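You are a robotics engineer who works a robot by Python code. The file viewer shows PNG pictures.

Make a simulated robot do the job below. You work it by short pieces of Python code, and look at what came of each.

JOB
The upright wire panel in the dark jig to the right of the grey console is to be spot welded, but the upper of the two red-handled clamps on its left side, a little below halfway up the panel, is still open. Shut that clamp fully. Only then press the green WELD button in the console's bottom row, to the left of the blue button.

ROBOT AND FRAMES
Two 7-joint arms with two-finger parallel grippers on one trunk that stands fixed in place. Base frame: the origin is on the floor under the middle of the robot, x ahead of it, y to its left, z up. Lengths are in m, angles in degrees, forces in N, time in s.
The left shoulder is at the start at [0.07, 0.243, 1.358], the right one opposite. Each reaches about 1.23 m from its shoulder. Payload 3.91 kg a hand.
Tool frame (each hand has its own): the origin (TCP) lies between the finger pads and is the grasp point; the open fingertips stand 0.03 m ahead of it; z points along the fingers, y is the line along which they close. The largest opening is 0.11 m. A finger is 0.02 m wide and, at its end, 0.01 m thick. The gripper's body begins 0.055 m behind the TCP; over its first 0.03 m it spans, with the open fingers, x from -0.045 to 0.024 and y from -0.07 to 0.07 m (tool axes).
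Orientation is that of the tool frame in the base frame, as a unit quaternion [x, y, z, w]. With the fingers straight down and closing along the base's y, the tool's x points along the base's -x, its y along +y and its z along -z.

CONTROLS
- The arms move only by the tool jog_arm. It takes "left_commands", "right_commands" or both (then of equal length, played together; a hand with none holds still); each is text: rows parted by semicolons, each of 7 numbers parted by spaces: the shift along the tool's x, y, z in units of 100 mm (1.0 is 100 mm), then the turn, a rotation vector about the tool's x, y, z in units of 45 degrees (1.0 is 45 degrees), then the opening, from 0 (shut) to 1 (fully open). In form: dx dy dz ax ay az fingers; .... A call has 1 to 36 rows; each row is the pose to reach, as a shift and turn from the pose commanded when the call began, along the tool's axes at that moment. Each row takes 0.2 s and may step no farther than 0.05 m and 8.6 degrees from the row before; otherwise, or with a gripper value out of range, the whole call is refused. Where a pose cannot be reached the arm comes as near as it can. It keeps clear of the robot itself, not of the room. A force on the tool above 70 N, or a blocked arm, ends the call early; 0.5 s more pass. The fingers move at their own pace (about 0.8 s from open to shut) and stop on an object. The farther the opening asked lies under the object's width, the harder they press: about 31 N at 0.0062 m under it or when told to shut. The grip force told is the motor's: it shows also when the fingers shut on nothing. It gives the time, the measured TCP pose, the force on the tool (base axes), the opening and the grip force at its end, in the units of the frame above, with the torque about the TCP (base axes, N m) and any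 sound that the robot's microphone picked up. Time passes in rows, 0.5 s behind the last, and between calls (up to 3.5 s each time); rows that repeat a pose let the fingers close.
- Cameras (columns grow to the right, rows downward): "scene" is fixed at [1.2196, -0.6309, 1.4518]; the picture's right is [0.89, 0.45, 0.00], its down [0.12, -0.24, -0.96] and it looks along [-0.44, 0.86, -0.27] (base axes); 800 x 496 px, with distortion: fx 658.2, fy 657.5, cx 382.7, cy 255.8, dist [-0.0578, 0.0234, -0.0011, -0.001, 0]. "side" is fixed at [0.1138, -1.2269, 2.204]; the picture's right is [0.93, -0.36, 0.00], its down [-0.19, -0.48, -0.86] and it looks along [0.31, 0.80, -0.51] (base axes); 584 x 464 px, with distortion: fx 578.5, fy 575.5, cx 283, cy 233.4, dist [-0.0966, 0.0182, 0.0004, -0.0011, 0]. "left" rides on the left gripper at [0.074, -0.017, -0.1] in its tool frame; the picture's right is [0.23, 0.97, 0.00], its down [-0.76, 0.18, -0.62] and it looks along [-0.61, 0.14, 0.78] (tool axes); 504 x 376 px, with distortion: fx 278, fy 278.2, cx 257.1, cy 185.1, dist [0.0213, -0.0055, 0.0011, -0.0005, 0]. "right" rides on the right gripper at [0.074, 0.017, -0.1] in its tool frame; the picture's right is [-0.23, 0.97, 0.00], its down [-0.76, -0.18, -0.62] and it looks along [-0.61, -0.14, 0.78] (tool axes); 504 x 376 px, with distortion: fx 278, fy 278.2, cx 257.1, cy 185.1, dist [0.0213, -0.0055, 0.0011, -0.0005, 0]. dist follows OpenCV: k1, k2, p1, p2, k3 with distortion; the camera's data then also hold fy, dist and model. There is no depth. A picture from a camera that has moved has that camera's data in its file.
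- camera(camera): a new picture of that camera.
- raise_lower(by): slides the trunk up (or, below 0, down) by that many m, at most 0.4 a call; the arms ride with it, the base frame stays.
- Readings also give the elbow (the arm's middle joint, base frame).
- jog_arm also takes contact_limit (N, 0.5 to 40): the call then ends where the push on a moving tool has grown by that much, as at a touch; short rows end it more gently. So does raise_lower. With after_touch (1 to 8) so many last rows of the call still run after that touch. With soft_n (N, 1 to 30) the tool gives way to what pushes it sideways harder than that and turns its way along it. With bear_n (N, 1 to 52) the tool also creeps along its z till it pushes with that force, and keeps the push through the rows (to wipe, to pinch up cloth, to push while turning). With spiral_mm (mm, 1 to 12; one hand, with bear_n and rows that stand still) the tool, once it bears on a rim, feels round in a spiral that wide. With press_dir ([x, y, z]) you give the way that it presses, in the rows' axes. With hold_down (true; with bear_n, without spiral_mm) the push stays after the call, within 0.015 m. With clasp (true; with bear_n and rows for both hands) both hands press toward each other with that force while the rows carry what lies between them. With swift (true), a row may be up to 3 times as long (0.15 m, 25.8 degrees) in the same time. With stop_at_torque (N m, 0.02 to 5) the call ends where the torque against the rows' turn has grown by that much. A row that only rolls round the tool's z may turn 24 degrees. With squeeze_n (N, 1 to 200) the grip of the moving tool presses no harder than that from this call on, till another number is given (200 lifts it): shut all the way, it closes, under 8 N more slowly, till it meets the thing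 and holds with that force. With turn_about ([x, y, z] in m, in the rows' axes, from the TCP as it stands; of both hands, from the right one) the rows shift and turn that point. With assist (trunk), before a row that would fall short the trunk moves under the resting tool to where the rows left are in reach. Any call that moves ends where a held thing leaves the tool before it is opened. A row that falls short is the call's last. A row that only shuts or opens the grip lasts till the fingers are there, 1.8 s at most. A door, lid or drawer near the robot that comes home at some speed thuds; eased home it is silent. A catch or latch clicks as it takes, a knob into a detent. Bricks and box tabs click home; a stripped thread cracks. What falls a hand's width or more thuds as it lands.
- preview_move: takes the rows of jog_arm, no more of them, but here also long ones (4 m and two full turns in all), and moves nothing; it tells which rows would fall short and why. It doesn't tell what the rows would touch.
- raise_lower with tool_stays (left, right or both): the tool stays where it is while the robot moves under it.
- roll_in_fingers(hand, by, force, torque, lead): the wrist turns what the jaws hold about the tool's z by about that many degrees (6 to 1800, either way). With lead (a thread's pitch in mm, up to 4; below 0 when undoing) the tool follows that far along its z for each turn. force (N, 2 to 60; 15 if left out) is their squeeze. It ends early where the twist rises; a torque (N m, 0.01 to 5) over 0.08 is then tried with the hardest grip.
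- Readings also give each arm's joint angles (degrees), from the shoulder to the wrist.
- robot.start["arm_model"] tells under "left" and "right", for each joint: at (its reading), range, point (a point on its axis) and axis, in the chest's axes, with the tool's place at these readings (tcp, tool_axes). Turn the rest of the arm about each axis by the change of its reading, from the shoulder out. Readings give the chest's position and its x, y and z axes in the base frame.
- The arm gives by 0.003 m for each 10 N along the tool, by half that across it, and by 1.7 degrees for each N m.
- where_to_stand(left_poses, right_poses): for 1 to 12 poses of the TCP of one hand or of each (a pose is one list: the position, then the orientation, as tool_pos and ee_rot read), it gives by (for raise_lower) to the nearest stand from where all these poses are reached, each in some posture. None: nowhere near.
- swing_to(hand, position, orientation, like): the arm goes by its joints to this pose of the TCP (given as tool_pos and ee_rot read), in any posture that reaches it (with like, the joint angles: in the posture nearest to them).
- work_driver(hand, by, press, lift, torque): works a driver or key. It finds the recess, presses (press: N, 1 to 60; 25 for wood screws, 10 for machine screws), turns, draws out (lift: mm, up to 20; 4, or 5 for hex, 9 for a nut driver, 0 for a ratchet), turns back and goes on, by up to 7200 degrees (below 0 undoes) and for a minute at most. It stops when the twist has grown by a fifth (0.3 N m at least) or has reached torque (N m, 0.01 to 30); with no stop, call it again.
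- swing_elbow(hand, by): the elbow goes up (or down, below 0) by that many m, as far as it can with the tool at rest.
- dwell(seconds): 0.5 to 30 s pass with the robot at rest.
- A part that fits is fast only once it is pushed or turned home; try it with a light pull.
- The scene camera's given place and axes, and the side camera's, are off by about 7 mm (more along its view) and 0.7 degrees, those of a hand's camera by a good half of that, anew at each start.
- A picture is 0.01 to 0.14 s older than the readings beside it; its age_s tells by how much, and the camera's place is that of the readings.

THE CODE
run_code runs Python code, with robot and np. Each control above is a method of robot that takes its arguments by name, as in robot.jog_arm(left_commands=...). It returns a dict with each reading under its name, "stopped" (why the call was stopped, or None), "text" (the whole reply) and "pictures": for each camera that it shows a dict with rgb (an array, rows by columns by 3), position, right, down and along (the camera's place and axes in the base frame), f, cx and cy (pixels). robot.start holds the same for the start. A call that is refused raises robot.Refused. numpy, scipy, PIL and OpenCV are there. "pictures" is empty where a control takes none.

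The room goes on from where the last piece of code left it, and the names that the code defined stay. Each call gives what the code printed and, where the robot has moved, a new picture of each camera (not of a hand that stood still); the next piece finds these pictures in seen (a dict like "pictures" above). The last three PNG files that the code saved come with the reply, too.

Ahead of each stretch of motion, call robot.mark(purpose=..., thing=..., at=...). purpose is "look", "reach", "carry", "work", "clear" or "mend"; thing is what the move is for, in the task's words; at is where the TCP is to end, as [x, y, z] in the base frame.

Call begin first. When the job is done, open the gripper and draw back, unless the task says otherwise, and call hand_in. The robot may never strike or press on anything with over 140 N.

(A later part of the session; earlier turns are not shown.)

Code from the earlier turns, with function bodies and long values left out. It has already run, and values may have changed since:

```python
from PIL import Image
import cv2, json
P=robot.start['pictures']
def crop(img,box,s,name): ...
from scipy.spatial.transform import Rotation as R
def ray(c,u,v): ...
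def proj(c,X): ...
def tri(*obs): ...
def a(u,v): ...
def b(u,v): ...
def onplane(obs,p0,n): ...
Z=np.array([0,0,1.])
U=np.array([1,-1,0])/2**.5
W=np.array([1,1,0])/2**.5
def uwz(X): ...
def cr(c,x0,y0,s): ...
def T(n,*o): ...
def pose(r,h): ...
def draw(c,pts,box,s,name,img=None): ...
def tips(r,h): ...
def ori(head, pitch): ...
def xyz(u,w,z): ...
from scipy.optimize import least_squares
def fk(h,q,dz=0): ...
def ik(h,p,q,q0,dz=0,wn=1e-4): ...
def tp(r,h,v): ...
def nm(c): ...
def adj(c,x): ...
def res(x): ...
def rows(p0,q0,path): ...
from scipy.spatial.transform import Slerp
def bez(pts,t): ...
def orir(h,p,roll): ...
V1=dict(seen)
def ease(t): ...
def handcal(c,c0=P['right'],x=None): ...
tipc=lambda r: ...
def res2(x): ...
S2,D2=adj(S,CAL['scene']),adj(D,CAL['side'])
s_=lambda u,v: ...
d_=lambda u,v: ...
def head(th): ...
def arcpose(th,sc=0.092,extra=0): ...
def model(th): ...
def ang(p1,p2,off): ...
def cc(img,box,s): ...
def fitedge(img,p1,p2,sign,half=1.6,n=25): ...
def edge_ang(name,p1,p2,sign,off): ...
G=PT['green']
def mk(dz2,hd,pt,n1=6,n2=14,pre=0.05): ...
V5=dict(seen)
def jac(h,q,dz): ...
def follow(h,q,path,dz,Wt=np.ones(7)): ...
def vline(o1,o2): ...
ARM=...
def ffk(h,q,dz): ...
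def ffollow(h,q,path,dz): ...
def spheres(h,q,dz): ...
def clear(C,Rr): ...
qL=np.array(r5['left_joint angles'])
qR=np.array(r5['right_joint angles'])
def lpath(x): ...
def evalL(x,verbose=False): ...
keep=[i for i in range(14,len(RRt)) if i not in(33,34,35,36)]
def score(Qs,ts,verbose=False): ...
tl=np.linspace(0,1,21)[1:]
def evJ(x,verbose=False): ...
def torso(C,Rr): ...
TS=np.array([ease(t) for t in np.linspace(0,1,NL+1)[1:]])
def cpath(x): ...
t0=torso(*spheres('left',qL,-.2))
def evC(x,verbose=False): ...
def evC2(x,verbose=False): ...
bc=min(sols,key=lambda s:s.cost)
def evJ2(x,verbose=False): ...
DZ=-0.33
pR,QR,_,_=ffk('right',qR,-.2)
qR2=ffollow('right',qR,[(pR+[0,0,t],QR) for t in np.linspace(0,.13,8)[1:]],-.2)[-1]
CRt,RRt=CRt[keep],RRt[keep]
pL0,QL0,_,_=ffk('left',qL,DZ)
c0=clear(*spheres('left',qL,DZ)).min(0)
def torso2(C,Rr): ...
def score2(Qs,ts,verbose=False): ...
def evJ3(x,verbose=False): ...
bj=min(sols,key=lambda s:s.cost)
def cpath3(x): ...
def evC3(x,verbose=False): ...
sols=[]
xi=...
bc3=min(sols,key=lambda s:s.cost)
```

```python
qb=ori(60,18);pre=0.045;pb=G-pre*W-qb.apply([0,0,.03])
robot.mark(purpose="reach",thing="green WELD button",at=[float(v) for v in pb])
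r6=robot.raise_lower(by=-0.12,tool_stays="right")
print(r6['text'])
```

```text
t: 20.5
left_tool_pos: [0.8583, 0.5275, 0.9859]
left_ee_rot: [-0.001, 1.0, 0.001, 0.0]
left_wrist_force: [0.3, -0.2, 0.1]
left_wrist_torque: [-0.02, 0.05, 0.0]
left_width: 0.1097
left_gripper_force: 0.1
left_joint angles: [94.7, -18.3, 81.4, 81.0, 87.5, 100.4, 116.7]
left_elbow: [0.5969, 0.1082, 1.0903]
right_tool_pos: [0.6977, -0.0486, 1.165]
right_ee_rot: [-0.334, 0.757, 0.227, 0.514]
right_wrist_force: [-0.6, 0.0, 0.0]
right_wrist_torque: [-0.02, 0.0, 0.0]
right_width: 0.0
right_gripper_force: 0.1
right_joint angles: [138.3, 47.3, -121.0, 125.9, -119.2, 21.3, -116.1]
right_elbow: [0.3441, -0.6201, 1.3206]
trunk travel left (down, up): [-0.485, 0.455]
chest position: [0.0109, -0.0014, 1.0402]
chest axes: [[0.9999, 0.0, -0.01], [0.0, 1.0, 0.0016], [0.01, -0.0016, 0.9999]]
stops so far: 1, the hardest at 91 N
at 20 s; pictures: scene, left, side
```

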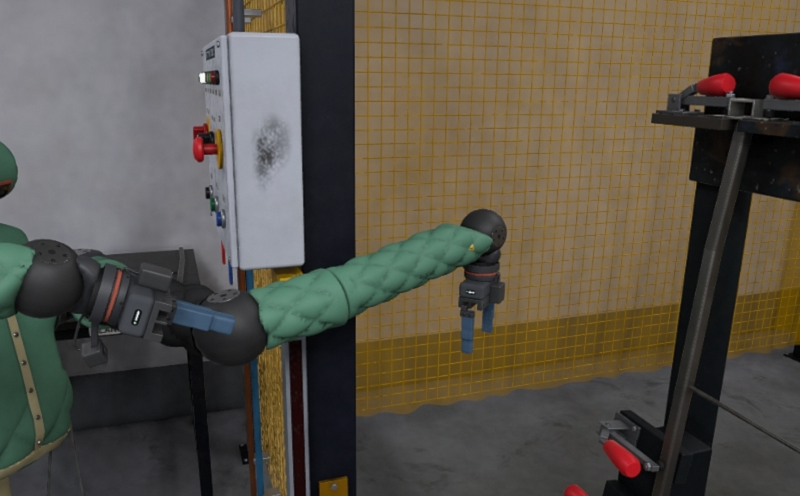

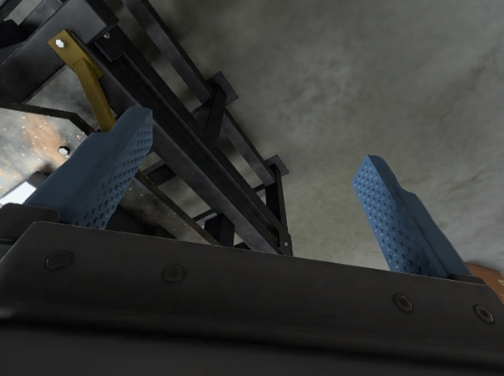

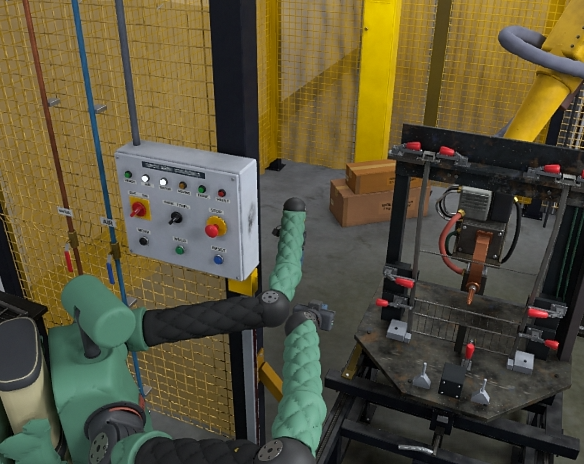

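```python
p0,q0=pose(r6,'right');sl=Slerp([0,1],R.concatenate([q0,qb]))
N=15;pathE=[]
for t in np.linspace(0,1,N+1)[1:]:
    e=ease(t);pathE.append((bez([p0,xyz(0.42,0.42,1.25),xyz(0.10,0.345,1.275),pb],e),sl(min(1,e*1.3)),0))
pp=np.array([p0]+[x[0] for x in pathE]);print(np.linalg.norm(np.diff(pp,axis=0),axis=1).round(3))
Qs=ffollow('right',r6['right_joint angles'],[(p,q.as_matrix()) for p,q,_ in pathE],-.318)
CL,RL=spheres('left',r6['left_joint angles'],-.318)
for q in Qs[1:]:
    C,Rr=spheres('right',q,-.318);p,Q,_,_=ffk('right',q,-.318)
    C[33:37]=p+np.array([[0,0,.02],[0,0,0],[0,0,-.02],[0,0,-.04]])@Q.T
    c=clear(C,Rr).min(0);dl=(np.linalg.norm(C[14:,None]-CL[None],axis=2)-Rr[14:,None]-RL[None]).min()
    print(q.round(0),'room',c.min().round(3),c.argmin(),'left arm',dl.round(3),uwz(p).round(3))
ext=pathE+[(pb+0.03*W,qb,0),(pb+0.06*W,qb,0)]
print(robot.preview_move(right_commands=rows(p0,q0,ext))['text'])
```

```text
[0.015 0.023 0.031 0.039 0.046 0.051 0.053 0.053 0.05  0.044 0.037 0.03
 0.023 0.017 0.012]
[ 140.   48. -121.  127. -118.   21. -116.] room 0.218 0 left arm 0.103 [0.516 0.455 1.174]
[ 141.   47. -120.  128. -117.   22. -115.] room 0.207 0 left arm 0.096 [0.497 0.449 1.185]
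[ 142.   47. -118.  130. -117.   23. -114.] room 0.191 0 left arm 0.085 [0.47  0.441 1.198]
[ 143.   46. -116.  132. -116.   25. -111.] room 0.174 0 left arm 0.076 [0.435 0.431 1.211]
[ 144.   45. -112.  134. -117.   27. -107.] room 0.149 0 left arm 0.074 [0.393 0.421 1.223]
[ 145.   43. -109.  137. -118.   29. -102.] room 0.116 0 left arm 0.084 [0.344 0.411 1.234]
[ 146.   40. -104.  138. -119.   32.  -96.] room 0.094 0 left arm 0.094 [0.292 0.402 1.242]
[ 146.   36. -100.  140. -120.   35.  -90.] room 0.086 6 left arm 0.1 [0.24  0.395 1.248]
[ 147.   31.  -96.  140. -121.   37.  -85.] room 0.077 6 left arm 0.105 [0.19  0.391 1.25 ]
[ 147.   27.  -93.  140. -123.   40.  -80.] room 0.077 6 left arm 0.094 [0.146 0.392 1.249]
[ 147.   23.  -91.  139. -124.   42.  -76.] room 0.073 6 left arm 0.081 [0.109 0.396 1.246]
[ 147.   19.  -90.  138. -125.   45.  -73.] room 0.065 6 left arm 0.069 [0.08  0.403 1.241]
[ 147.   16.  -89.  137. -126.   46.  -71.] room 0.056 6 left arm 0.058 [0.06  0.412 1.234]
[ 147.   13.  -89.  136. -128.   47.  -70.] room 0.046 6 left arm 0.05 [0.047 0.422 1.228]
[ 146.   12.  -89.  136. -129.   48.  -70.] room 0.038 6 left arm 0.044 [0.04  0.43  1.223]
every row is in reach
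at 20 s; pictures: scene, side
```

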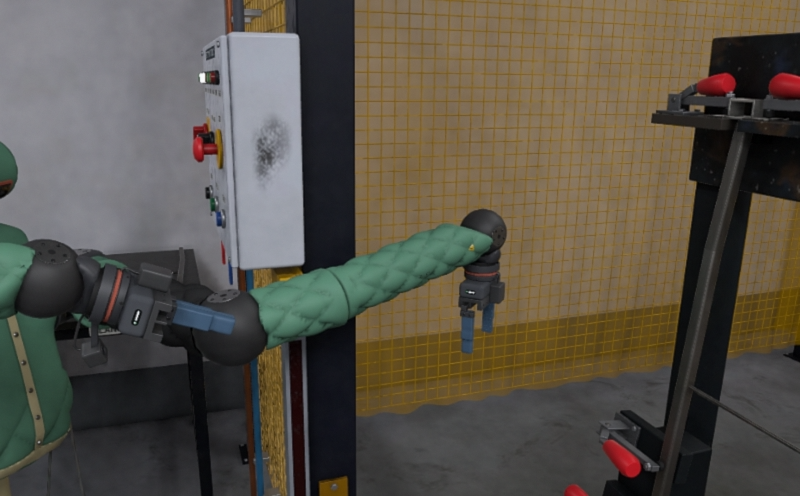

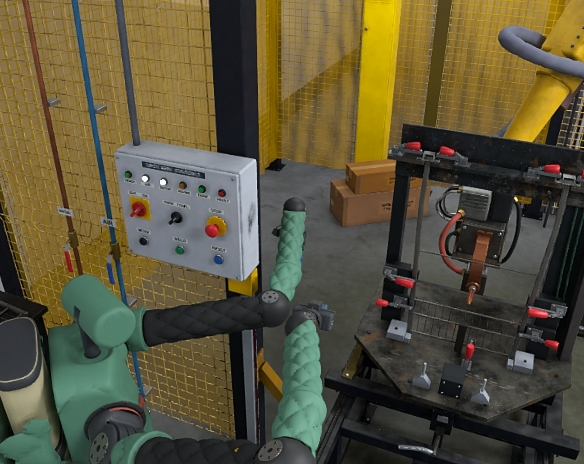

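```python
N=17;pathE=[]
for t in np.linspace(0,1,N+1)[1:]:
    e=ease(t);pathE.append((bez([p0,xyz(0.42,0.42,1.25),xyz(0.10,0.345,1.275),pb],e),sl(min(1,e*1.3)),0))
r7=robot.jog_arm(right_commands=rows(p0,q0,pathE));print(r7['text'])
print(uwz(tp(r7,'right',[0,0,.03])),uwz(G))
```

```text
t: 25.0
left_tool_pos: [0.8576, 0.5303, 0.9829]
left_ee_rot: [-0.001, 1.0, 0.0, 0.0]
left_wrist_force: [-0.6, 0.6, 0.6]
left_wrist_torque: [0.0, 0.0, 0.02]
left_width: 0.1097
left_gripper_force: 0.0
left_joint angles: [94.7, -18.3, 81.4, 80.9, 87.5, 100.4, 116.9]
left_elbow: [0.593, 0.1065, 1.0864]
right_tool_pos: [0.3345, 0.2768, 1.2205]
right_ee_rot: [-0.405, 0.702, 0.292, 0.508]
right_wrist_force: [0.2, 0.2, -0.2]
right_wrist_torque: [0.01, 0.01, 0.01]
right_width: 0.0
right_gripper_force: 0.0
right_joint angles: [145.1, 11.9, -89.1, 135.5, -128.8, 48.3, -70.5]
right_elbow: [0.3768, -0.3154, 1.4818]
right joints allow a turn about the tool's z of: [260.0, -130.0]
trunk travel left (down, up): [-0.485, 0.455]
chest position: [0.0099, 0.0009, 1.0388]
chest axes: [[1.0, 0.0, -0.0091], [-0.0001, 1.0, -0.0009], [0.0091, 0.0009, 1.0]]
stops so far: 1, the hardest at 91 N
[0.0335 0.4598 1.2111] [0.0324 0.5022 1.214 ]
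at 25 s; pictures: scene, right, side
```

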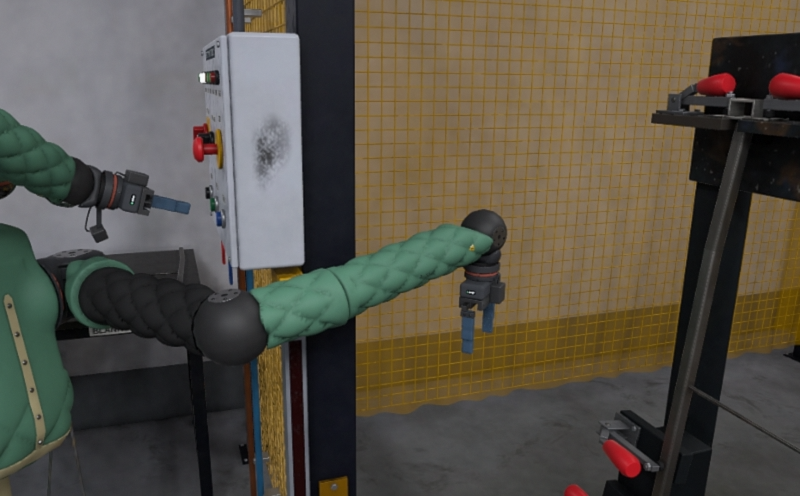

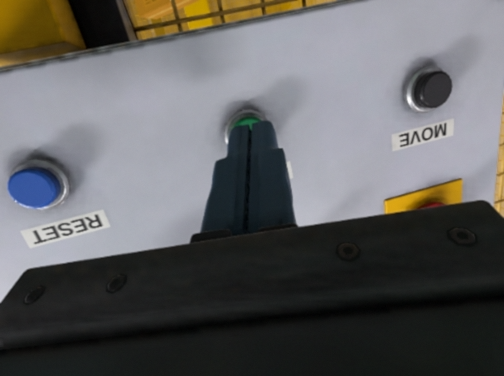

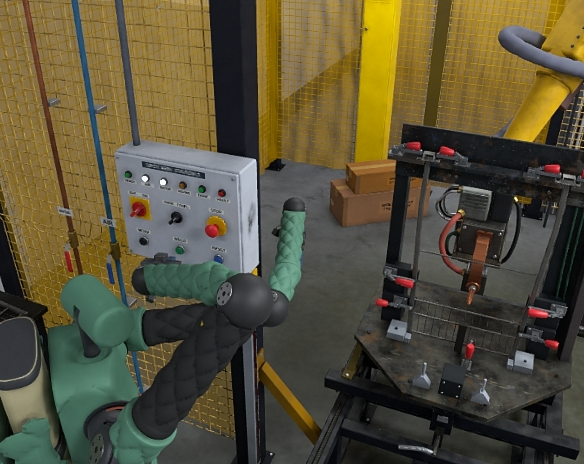

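```python
V7=dict(seen);H7=handcal(seen['right'])
Bp=xyz(0.1727,0.502,1.2147);Kp=xyz(-0.107,0.502,1.214)
circ=lambda c,r:[c+r*(np.cos(a_)*U+np.sin(a_)*Z) for a_ in np.linspace(0,2*np.pi,12,endpoint=False)]
draw(H7,[G,Bp,Kp]+circ(G,.011)+circ(Bp,.011)+circ(Kp,.011)+tipc(r7),(0,50,504,260),3,'a.png')
draw(H7,[G]+circ(G,.011)+tipc(r7),(200,80,310,180),9,'b.png')
draw(S2,[G]+tipc(r7),(150,175,240,240),12,'c.png',img=seen['scene']['rgb'])
print(uwz(np.array(tipc(r7))))
```

```text
[[0.0423 0.4654 1.2206]
 [0.023  0.4602 1.2206]
 [0.044  0.4593 1.2016]
 [0.0246 0.4542 1.2016]]
at 25 s; pictures: a.png, b.png, c.png
```

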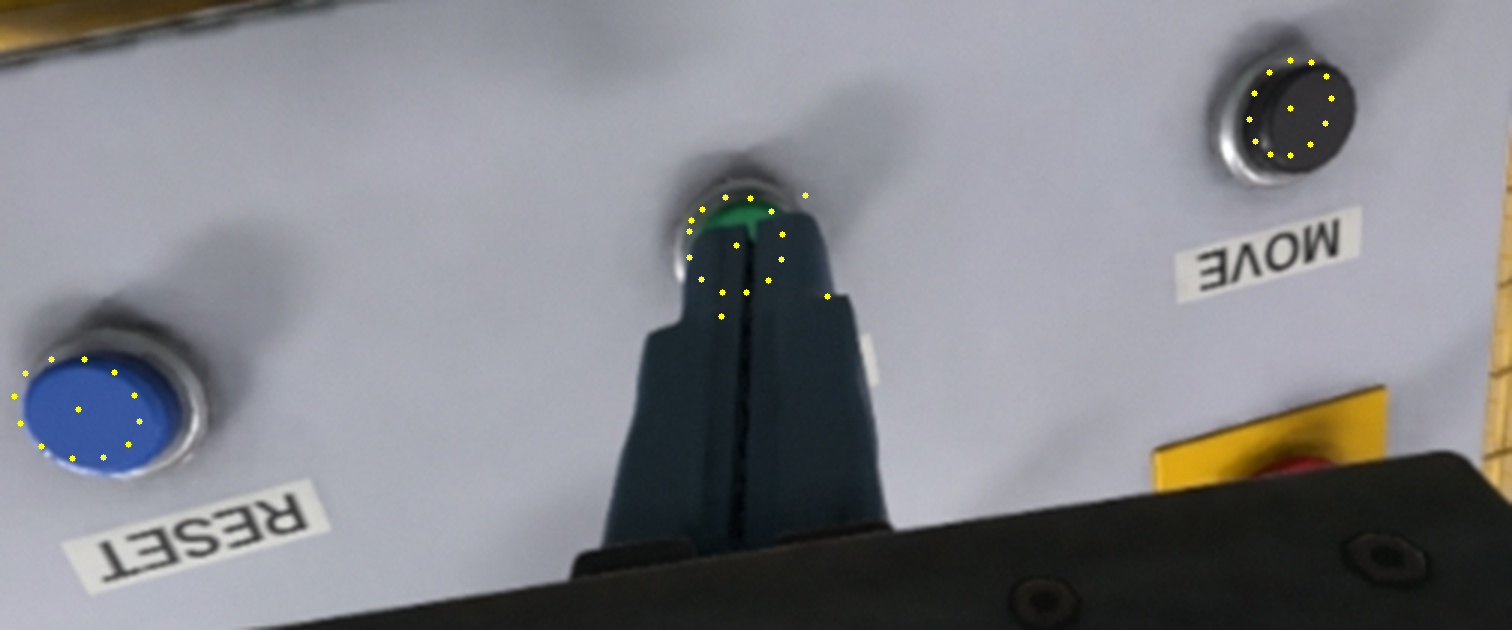

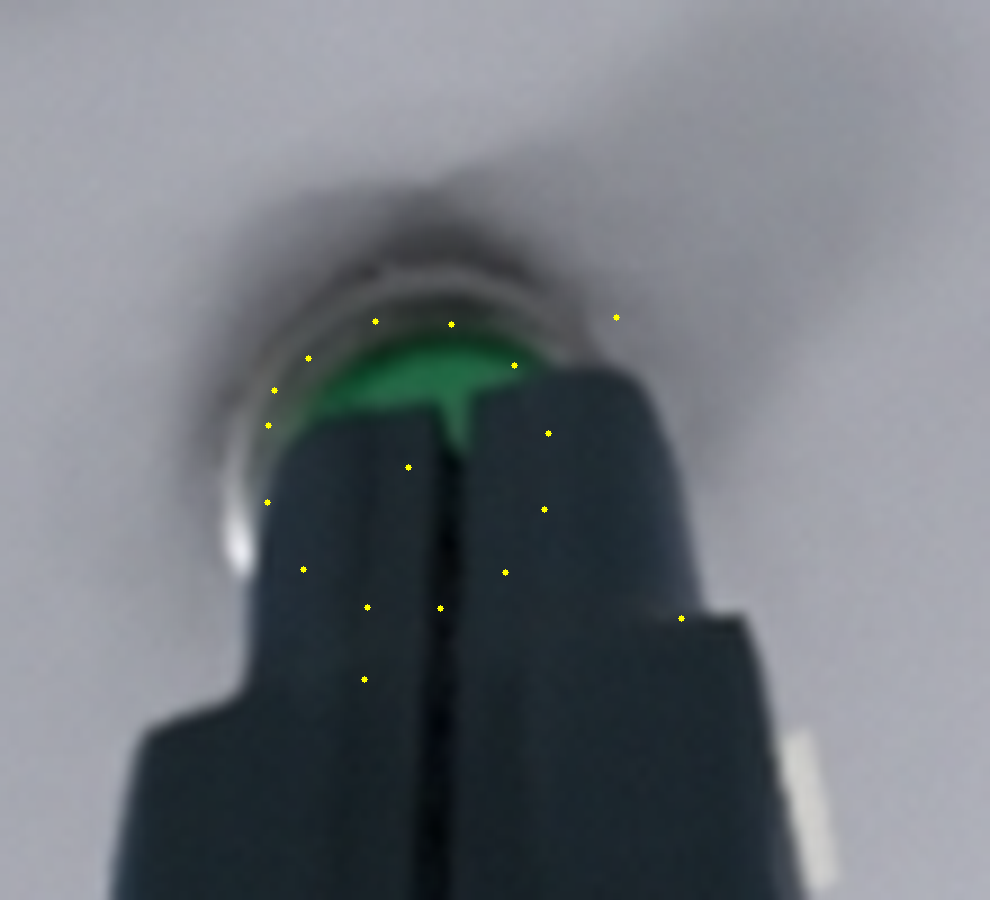

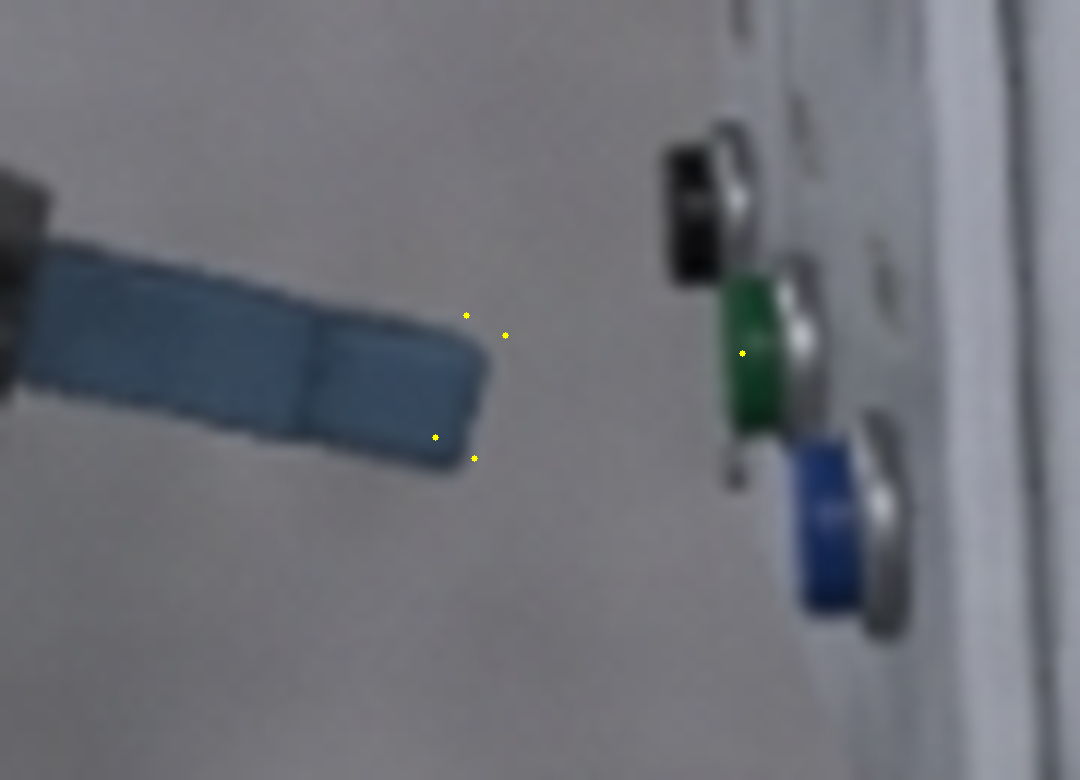

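```python
p0,q0=pose(r7,'right')
off=q0.apply([0,0,.03])
ws=[0.466,0.472,0.478,0.484,0.489,0.493,0.496,0.498,0.500,0.502,0.504,0.506,0.508,0.510,0.512]
pathF=[]
for i,w in enumerate(ws):
    k=min(1,(i+1)/4);pathF.append((xyz(0.0335+(0.0265-0.0335)*k,w,1.2111+(1.2125-1.2111)*k)-off,q0,0))
robot.mark(purpose="work",thing="press the green WELD button",at=[float(v) for v in xyz(0.0265,0.504,1.2125)-off])
r8=robot.jog_arm(right_commands=rows(p0,q0,pathF),contact_limit=12);print(r8['text'])
print(uwz(tp(r8,'right',[0,0,.03])))
```

```text
t: 28.6
left_tool_pos: [0.8577, 0.5306, 0.9826]
left_ee_rot: [-0.001, 1.0, 0.0, 0.0]
left_wrist_force: [0.7, -0.2, 0.2]
left_wrist_torque: [-0.02, 0.01, 0.02]
left_width: 0.1097
left_gripper_force: 0.1
left_joint angles: [94.7, -18.3, 81.4, 80.8, 87.5, 100.4, 116.9]
left_elbow: [0.593, 0.1065, 1.0864]
right_tool_pos: [0.3567, 0.3095, 1.222]
right_ee_rot: [-0.406, 0.701, 0.293, 0.509]
right_wrist_force: [-4.4, -2.6, 1.2]
right_wrist_torque: [-0.02, -0.07, 0.04]
right_width: 0.0
right_gripper_force: 0.0
right_joint angles: [143.6, 9.1, -90.6, 131.0, -130.2, 46.9, -72.0]
right_elbow: [0.3901, -0.2902, 1.4732]
right joints allow a turn about the tool's z of: [230.0, -140.0]
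trunk travel left (down, up): [-0.485, 0.455]
chest position: [0.0096, 0.001, 1.0392]
chest axes: [[1.0, 0.0001, -0.0087], [-0.0001, 1.0, -0.0009], [0.0087, 0.0009, 1.0]]
heard: click
stops so far: 1, the hardest at 91 N
stopped in row 14 (right hand): the force on the tool changed by as much as was asked; the commanded pose now lies on the row's line, as far along as the tool got
[0.026  0.4986 1.2127]
at 29 s; pictures: scene, right, side
```

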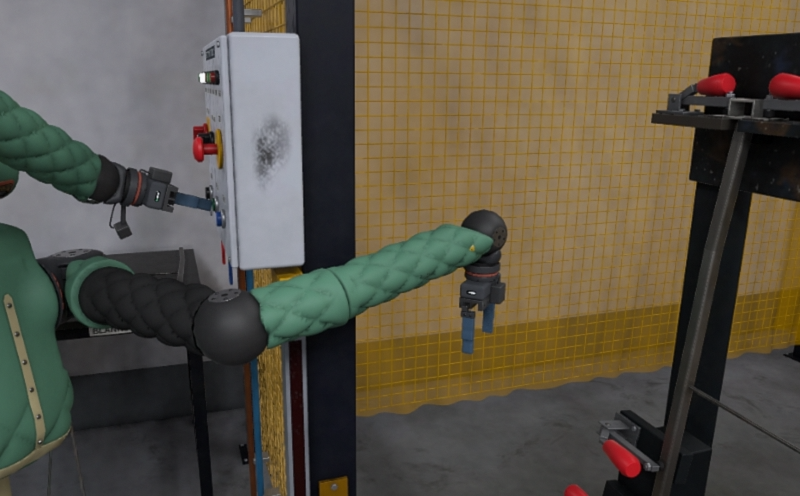

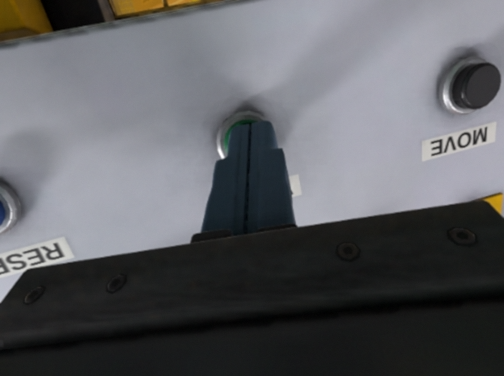

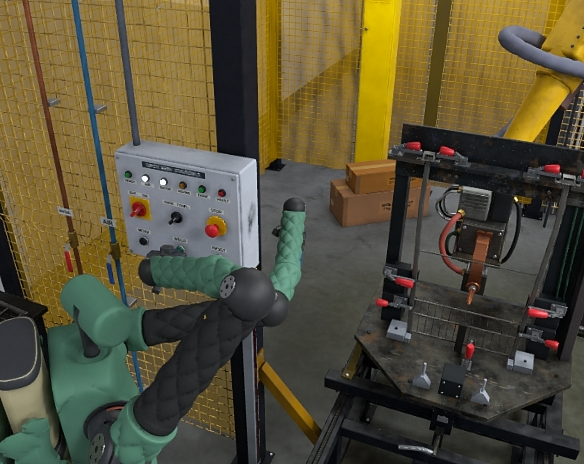

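```python
V8=dict(seen)
Image.fromarray(np.hstack([cc(V7['scene']['rgb'],(190,180,235,235),14),cc(seen['scene']['rgb'],(190,180,235,235),14)])).save('a.png')
Image.fromarray(np.vstack([cc(V7['side']['rgb'],(115,162,240,208),9),cc(seen['side']['rgb'],(115,162,240,208),9)])).save('b.png')
Image.fromarray(np.hstack([cc(V7['side']['rgb'],(420,170,540,330),5),cc(seen['side']['rgb'],(420,170,540,330),5)])).save('c.png')
```

```text
at 29 s; pictures: a.png, b.png, c.png
```

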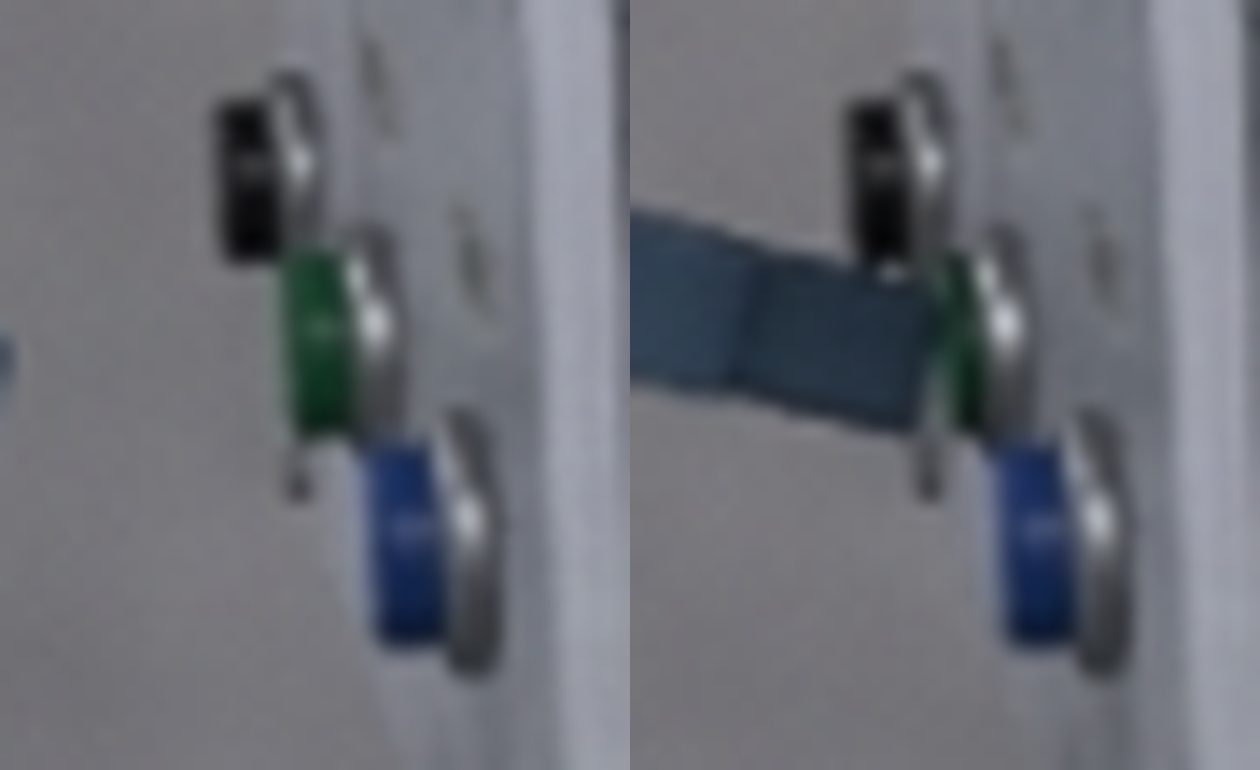

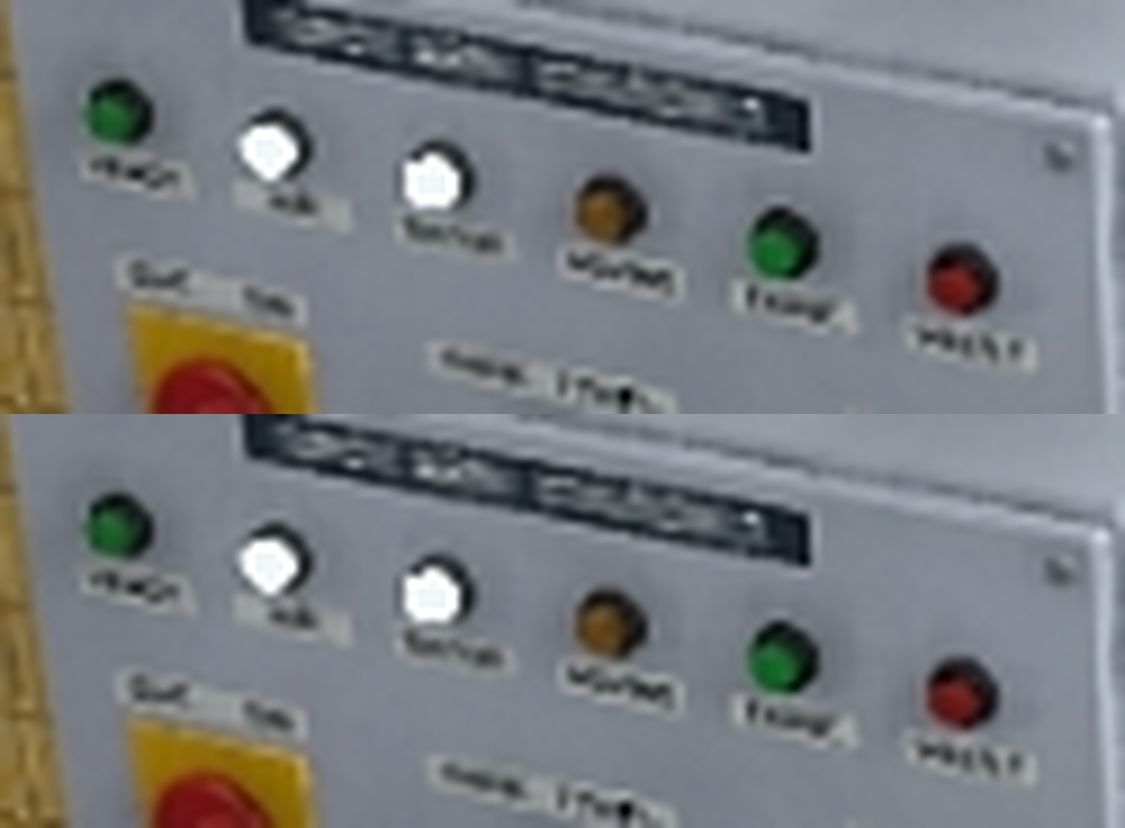

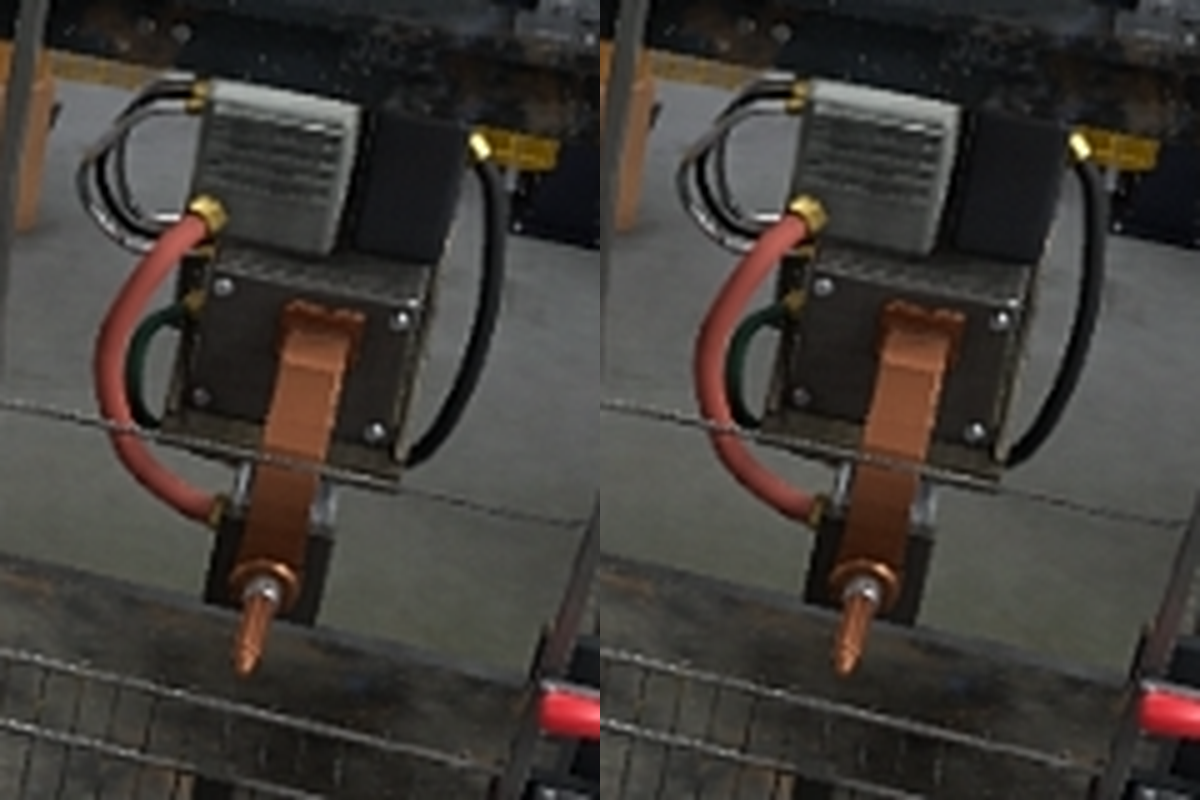

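```python
p0,q0=pose(r8,'right');pe=xyz(0.15,0.355,1.275)
N=10;pathG=[]
for t in np.linspace(0,1,N+1)[1:]:
    e=ease(t);pathG.append((bez([p0,p0-0.075*W,xyz(0.07,0.37,1.26),pe],e),q0,float(np.clip((t-0.35)/0.45,0,1))))
print(uwz(np.array([x[0] for x in pathG])))
pv=robot.preview_move(right_commands=rows(p0,q0,pathG))['text'];print(pv)
if pv.startswith('every'):
    robot.mark(purpose="clear",thing="green WELD button and console",at=[float(v) for v in pe])
    r9=robot.jog_arm(right_commands=rows(p0,q0,pathG));print(r9['text'])
```

```text
[[0.0337 0.4588 1.2224]
 [0.0356 0.4419 1.2241]
 [0.0403 0.4235 1.2282]
 [0.0489 0.4058 1.2346]
 [0.0617 0.3905 1.2429]
 [0.0785 0.3782 1.2519]
 [0.0981 0.3689 1.2604]
 [0.1184 0.3622 1.2674]
 [0.1368 0.3577 1.2722]
 [0.15   0.355  1.275 ]]
every row is in reach
t: 31.6
left_tool_pos: [0.8572, 0.5264, 0.9838]
left_ee_rot: [-0.001, 1.0, 0.001, 0.0]
left_wrist_force: [0.1, 0.0, 0.2]
left_wrist_torque: [-0.02, 0.02, -0.03]
left_width: 0.1097
left_gripper_force: 0.0
left_joint angles: [94.7, -18.3, 81.4, 80.9, 87.5, 100.4, 116.9]
left_elbow: [0.593, 0.1065, 1.0864]
right_tool_pos: [0.3585, 0.1467, 1.2747]
right_ee_rot: [-0.404, 0.701, 0.293, 0.509]
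right_wrist_force: [-0.1, 1.1, 0.3]
right_wrist_torque: [0.02, -0.01, -0.02]
right_width: 0.1099
right_gripper_force: 0.1
right_joint angles: [148.8, 31.5, -90.9, 140.8, -115.5, 38.2, -85.9]
right_elbow: [0.3189, -0.497, 1.4504]
right joints allow a turn about the tool's z of: [300.0, -110.0]
trunk travel left (down, up): [-0.485, 0.455]
chest position: [0.0095, -0.0005, 1.0395]
chest axes: [[1.0, -0.0001, -0.0089], [0.0001, 1.0, 0.0003], [0.0089, -0.0003, 1.0]]
stops so far: 1, the hardest at 91 N
at 32 s; pictures: scene, right, side
```

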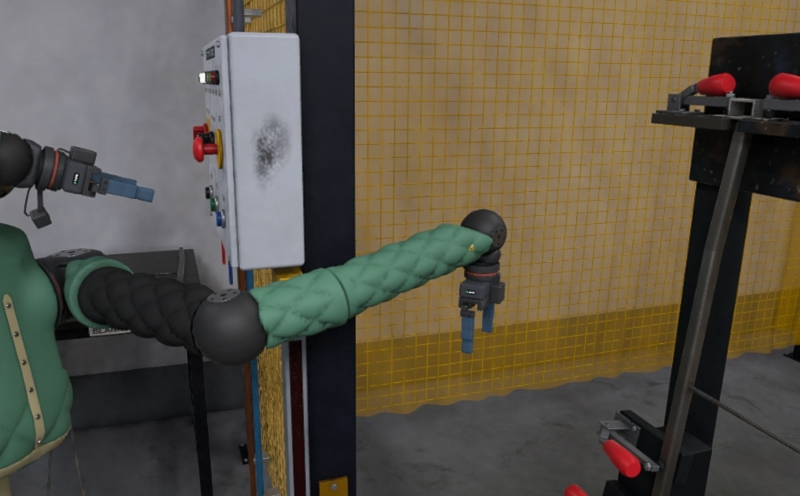

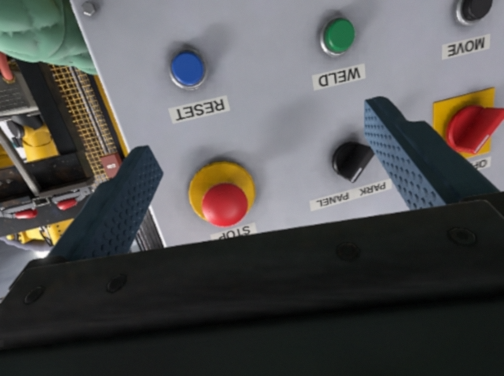

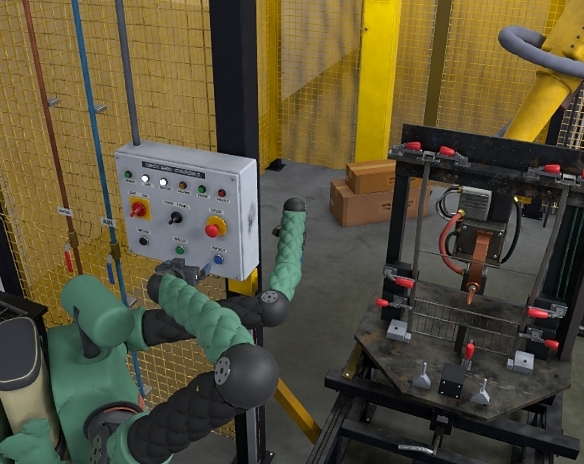

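```python
Image.fromarray(np.hstack([cc(V5['scene']['rgb'],(555,405,690,496),5),cc(seen['scene']['rgb'],(555,405,690,496),5)])).save('a.png')
Image.fromarray(np.hstack([cc(V1['side']['rgb'],(115,162,240,268),6),cc(seen['side']['rgb'],(115,162,240,268),6)])).save('b.png')
Image.fromarray(np.hstack([cc(P['side']['rgb'],(360,125,584,415),3),cc(seen['side']['rgb'],(360,125,584,415),3)])).save('c.png')
```

```text
at 32 s; pictures: a.png, b.png, c.png
```

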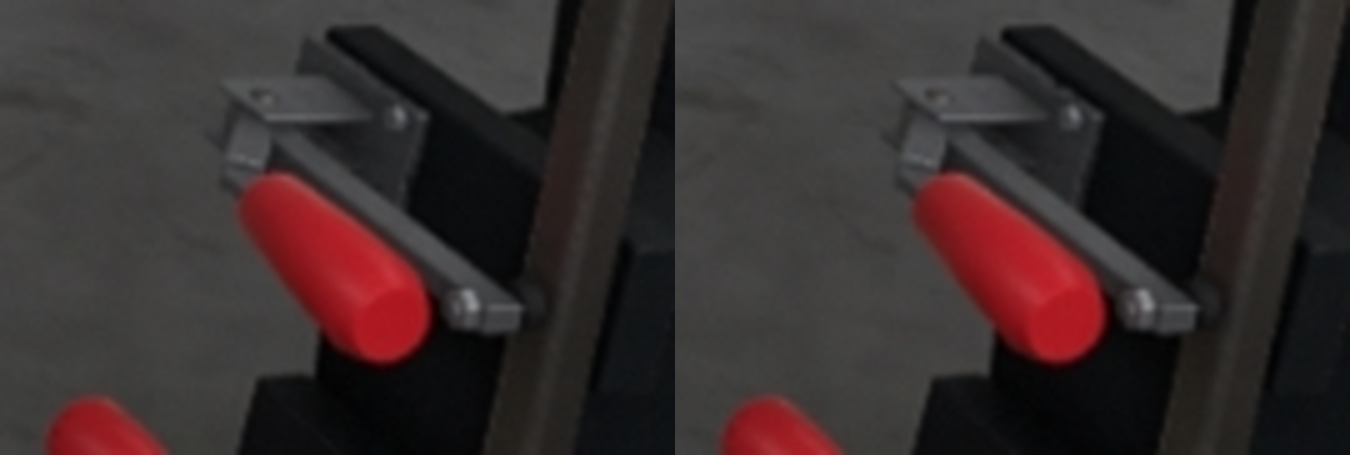

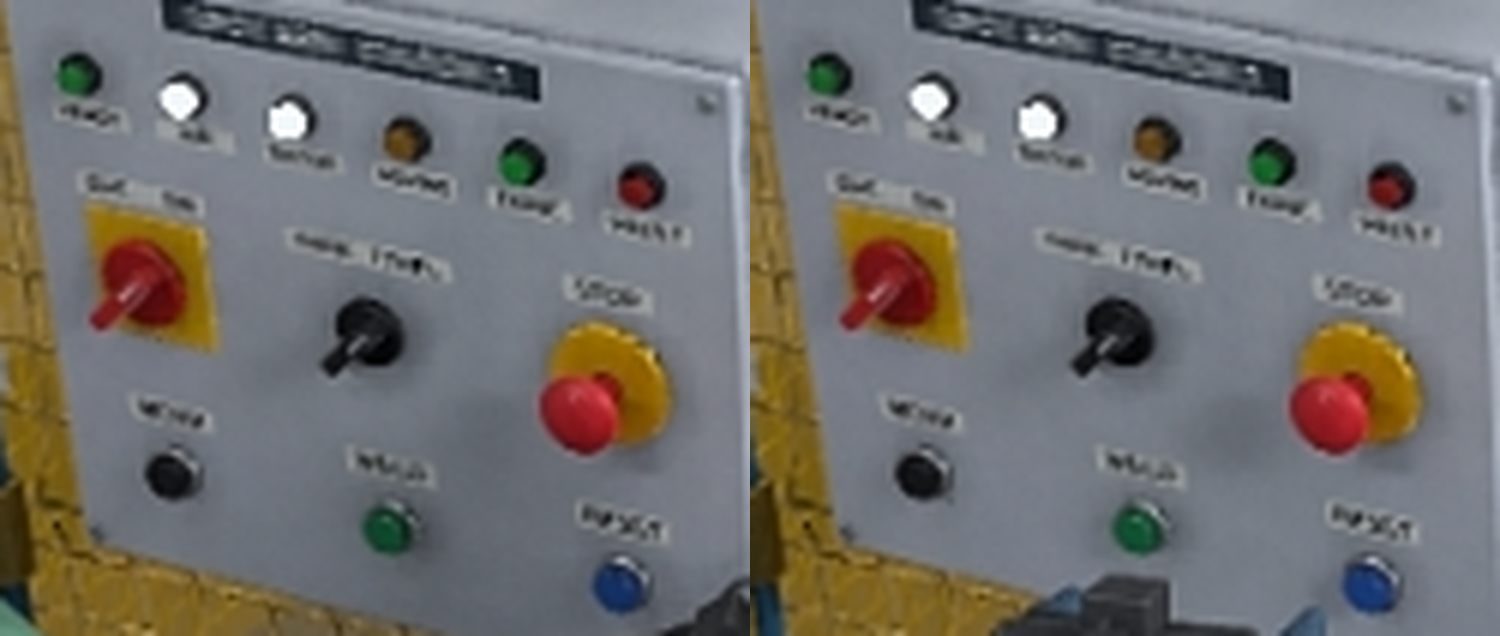

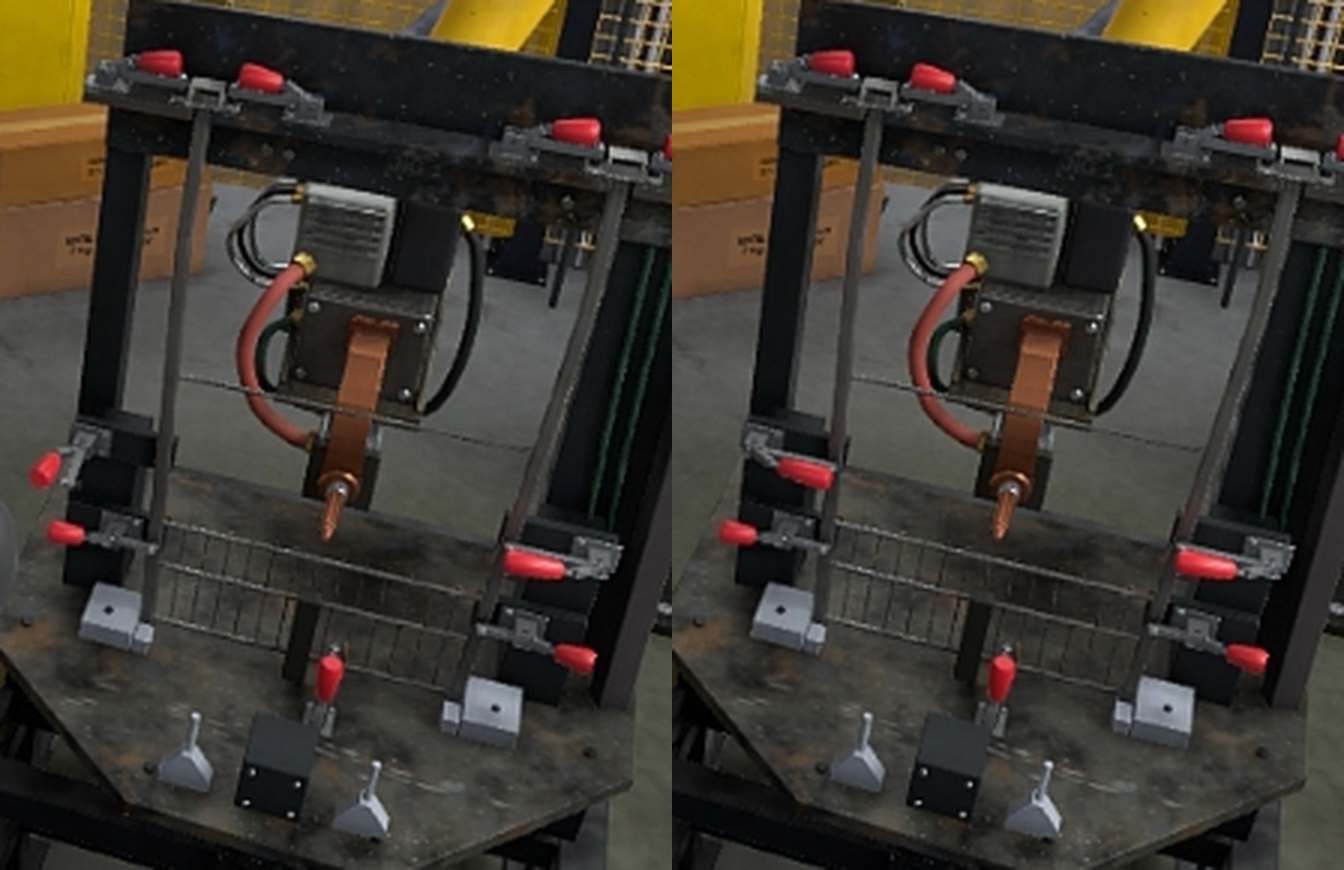

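Request:
hand_in()

```text
Handed in.
```

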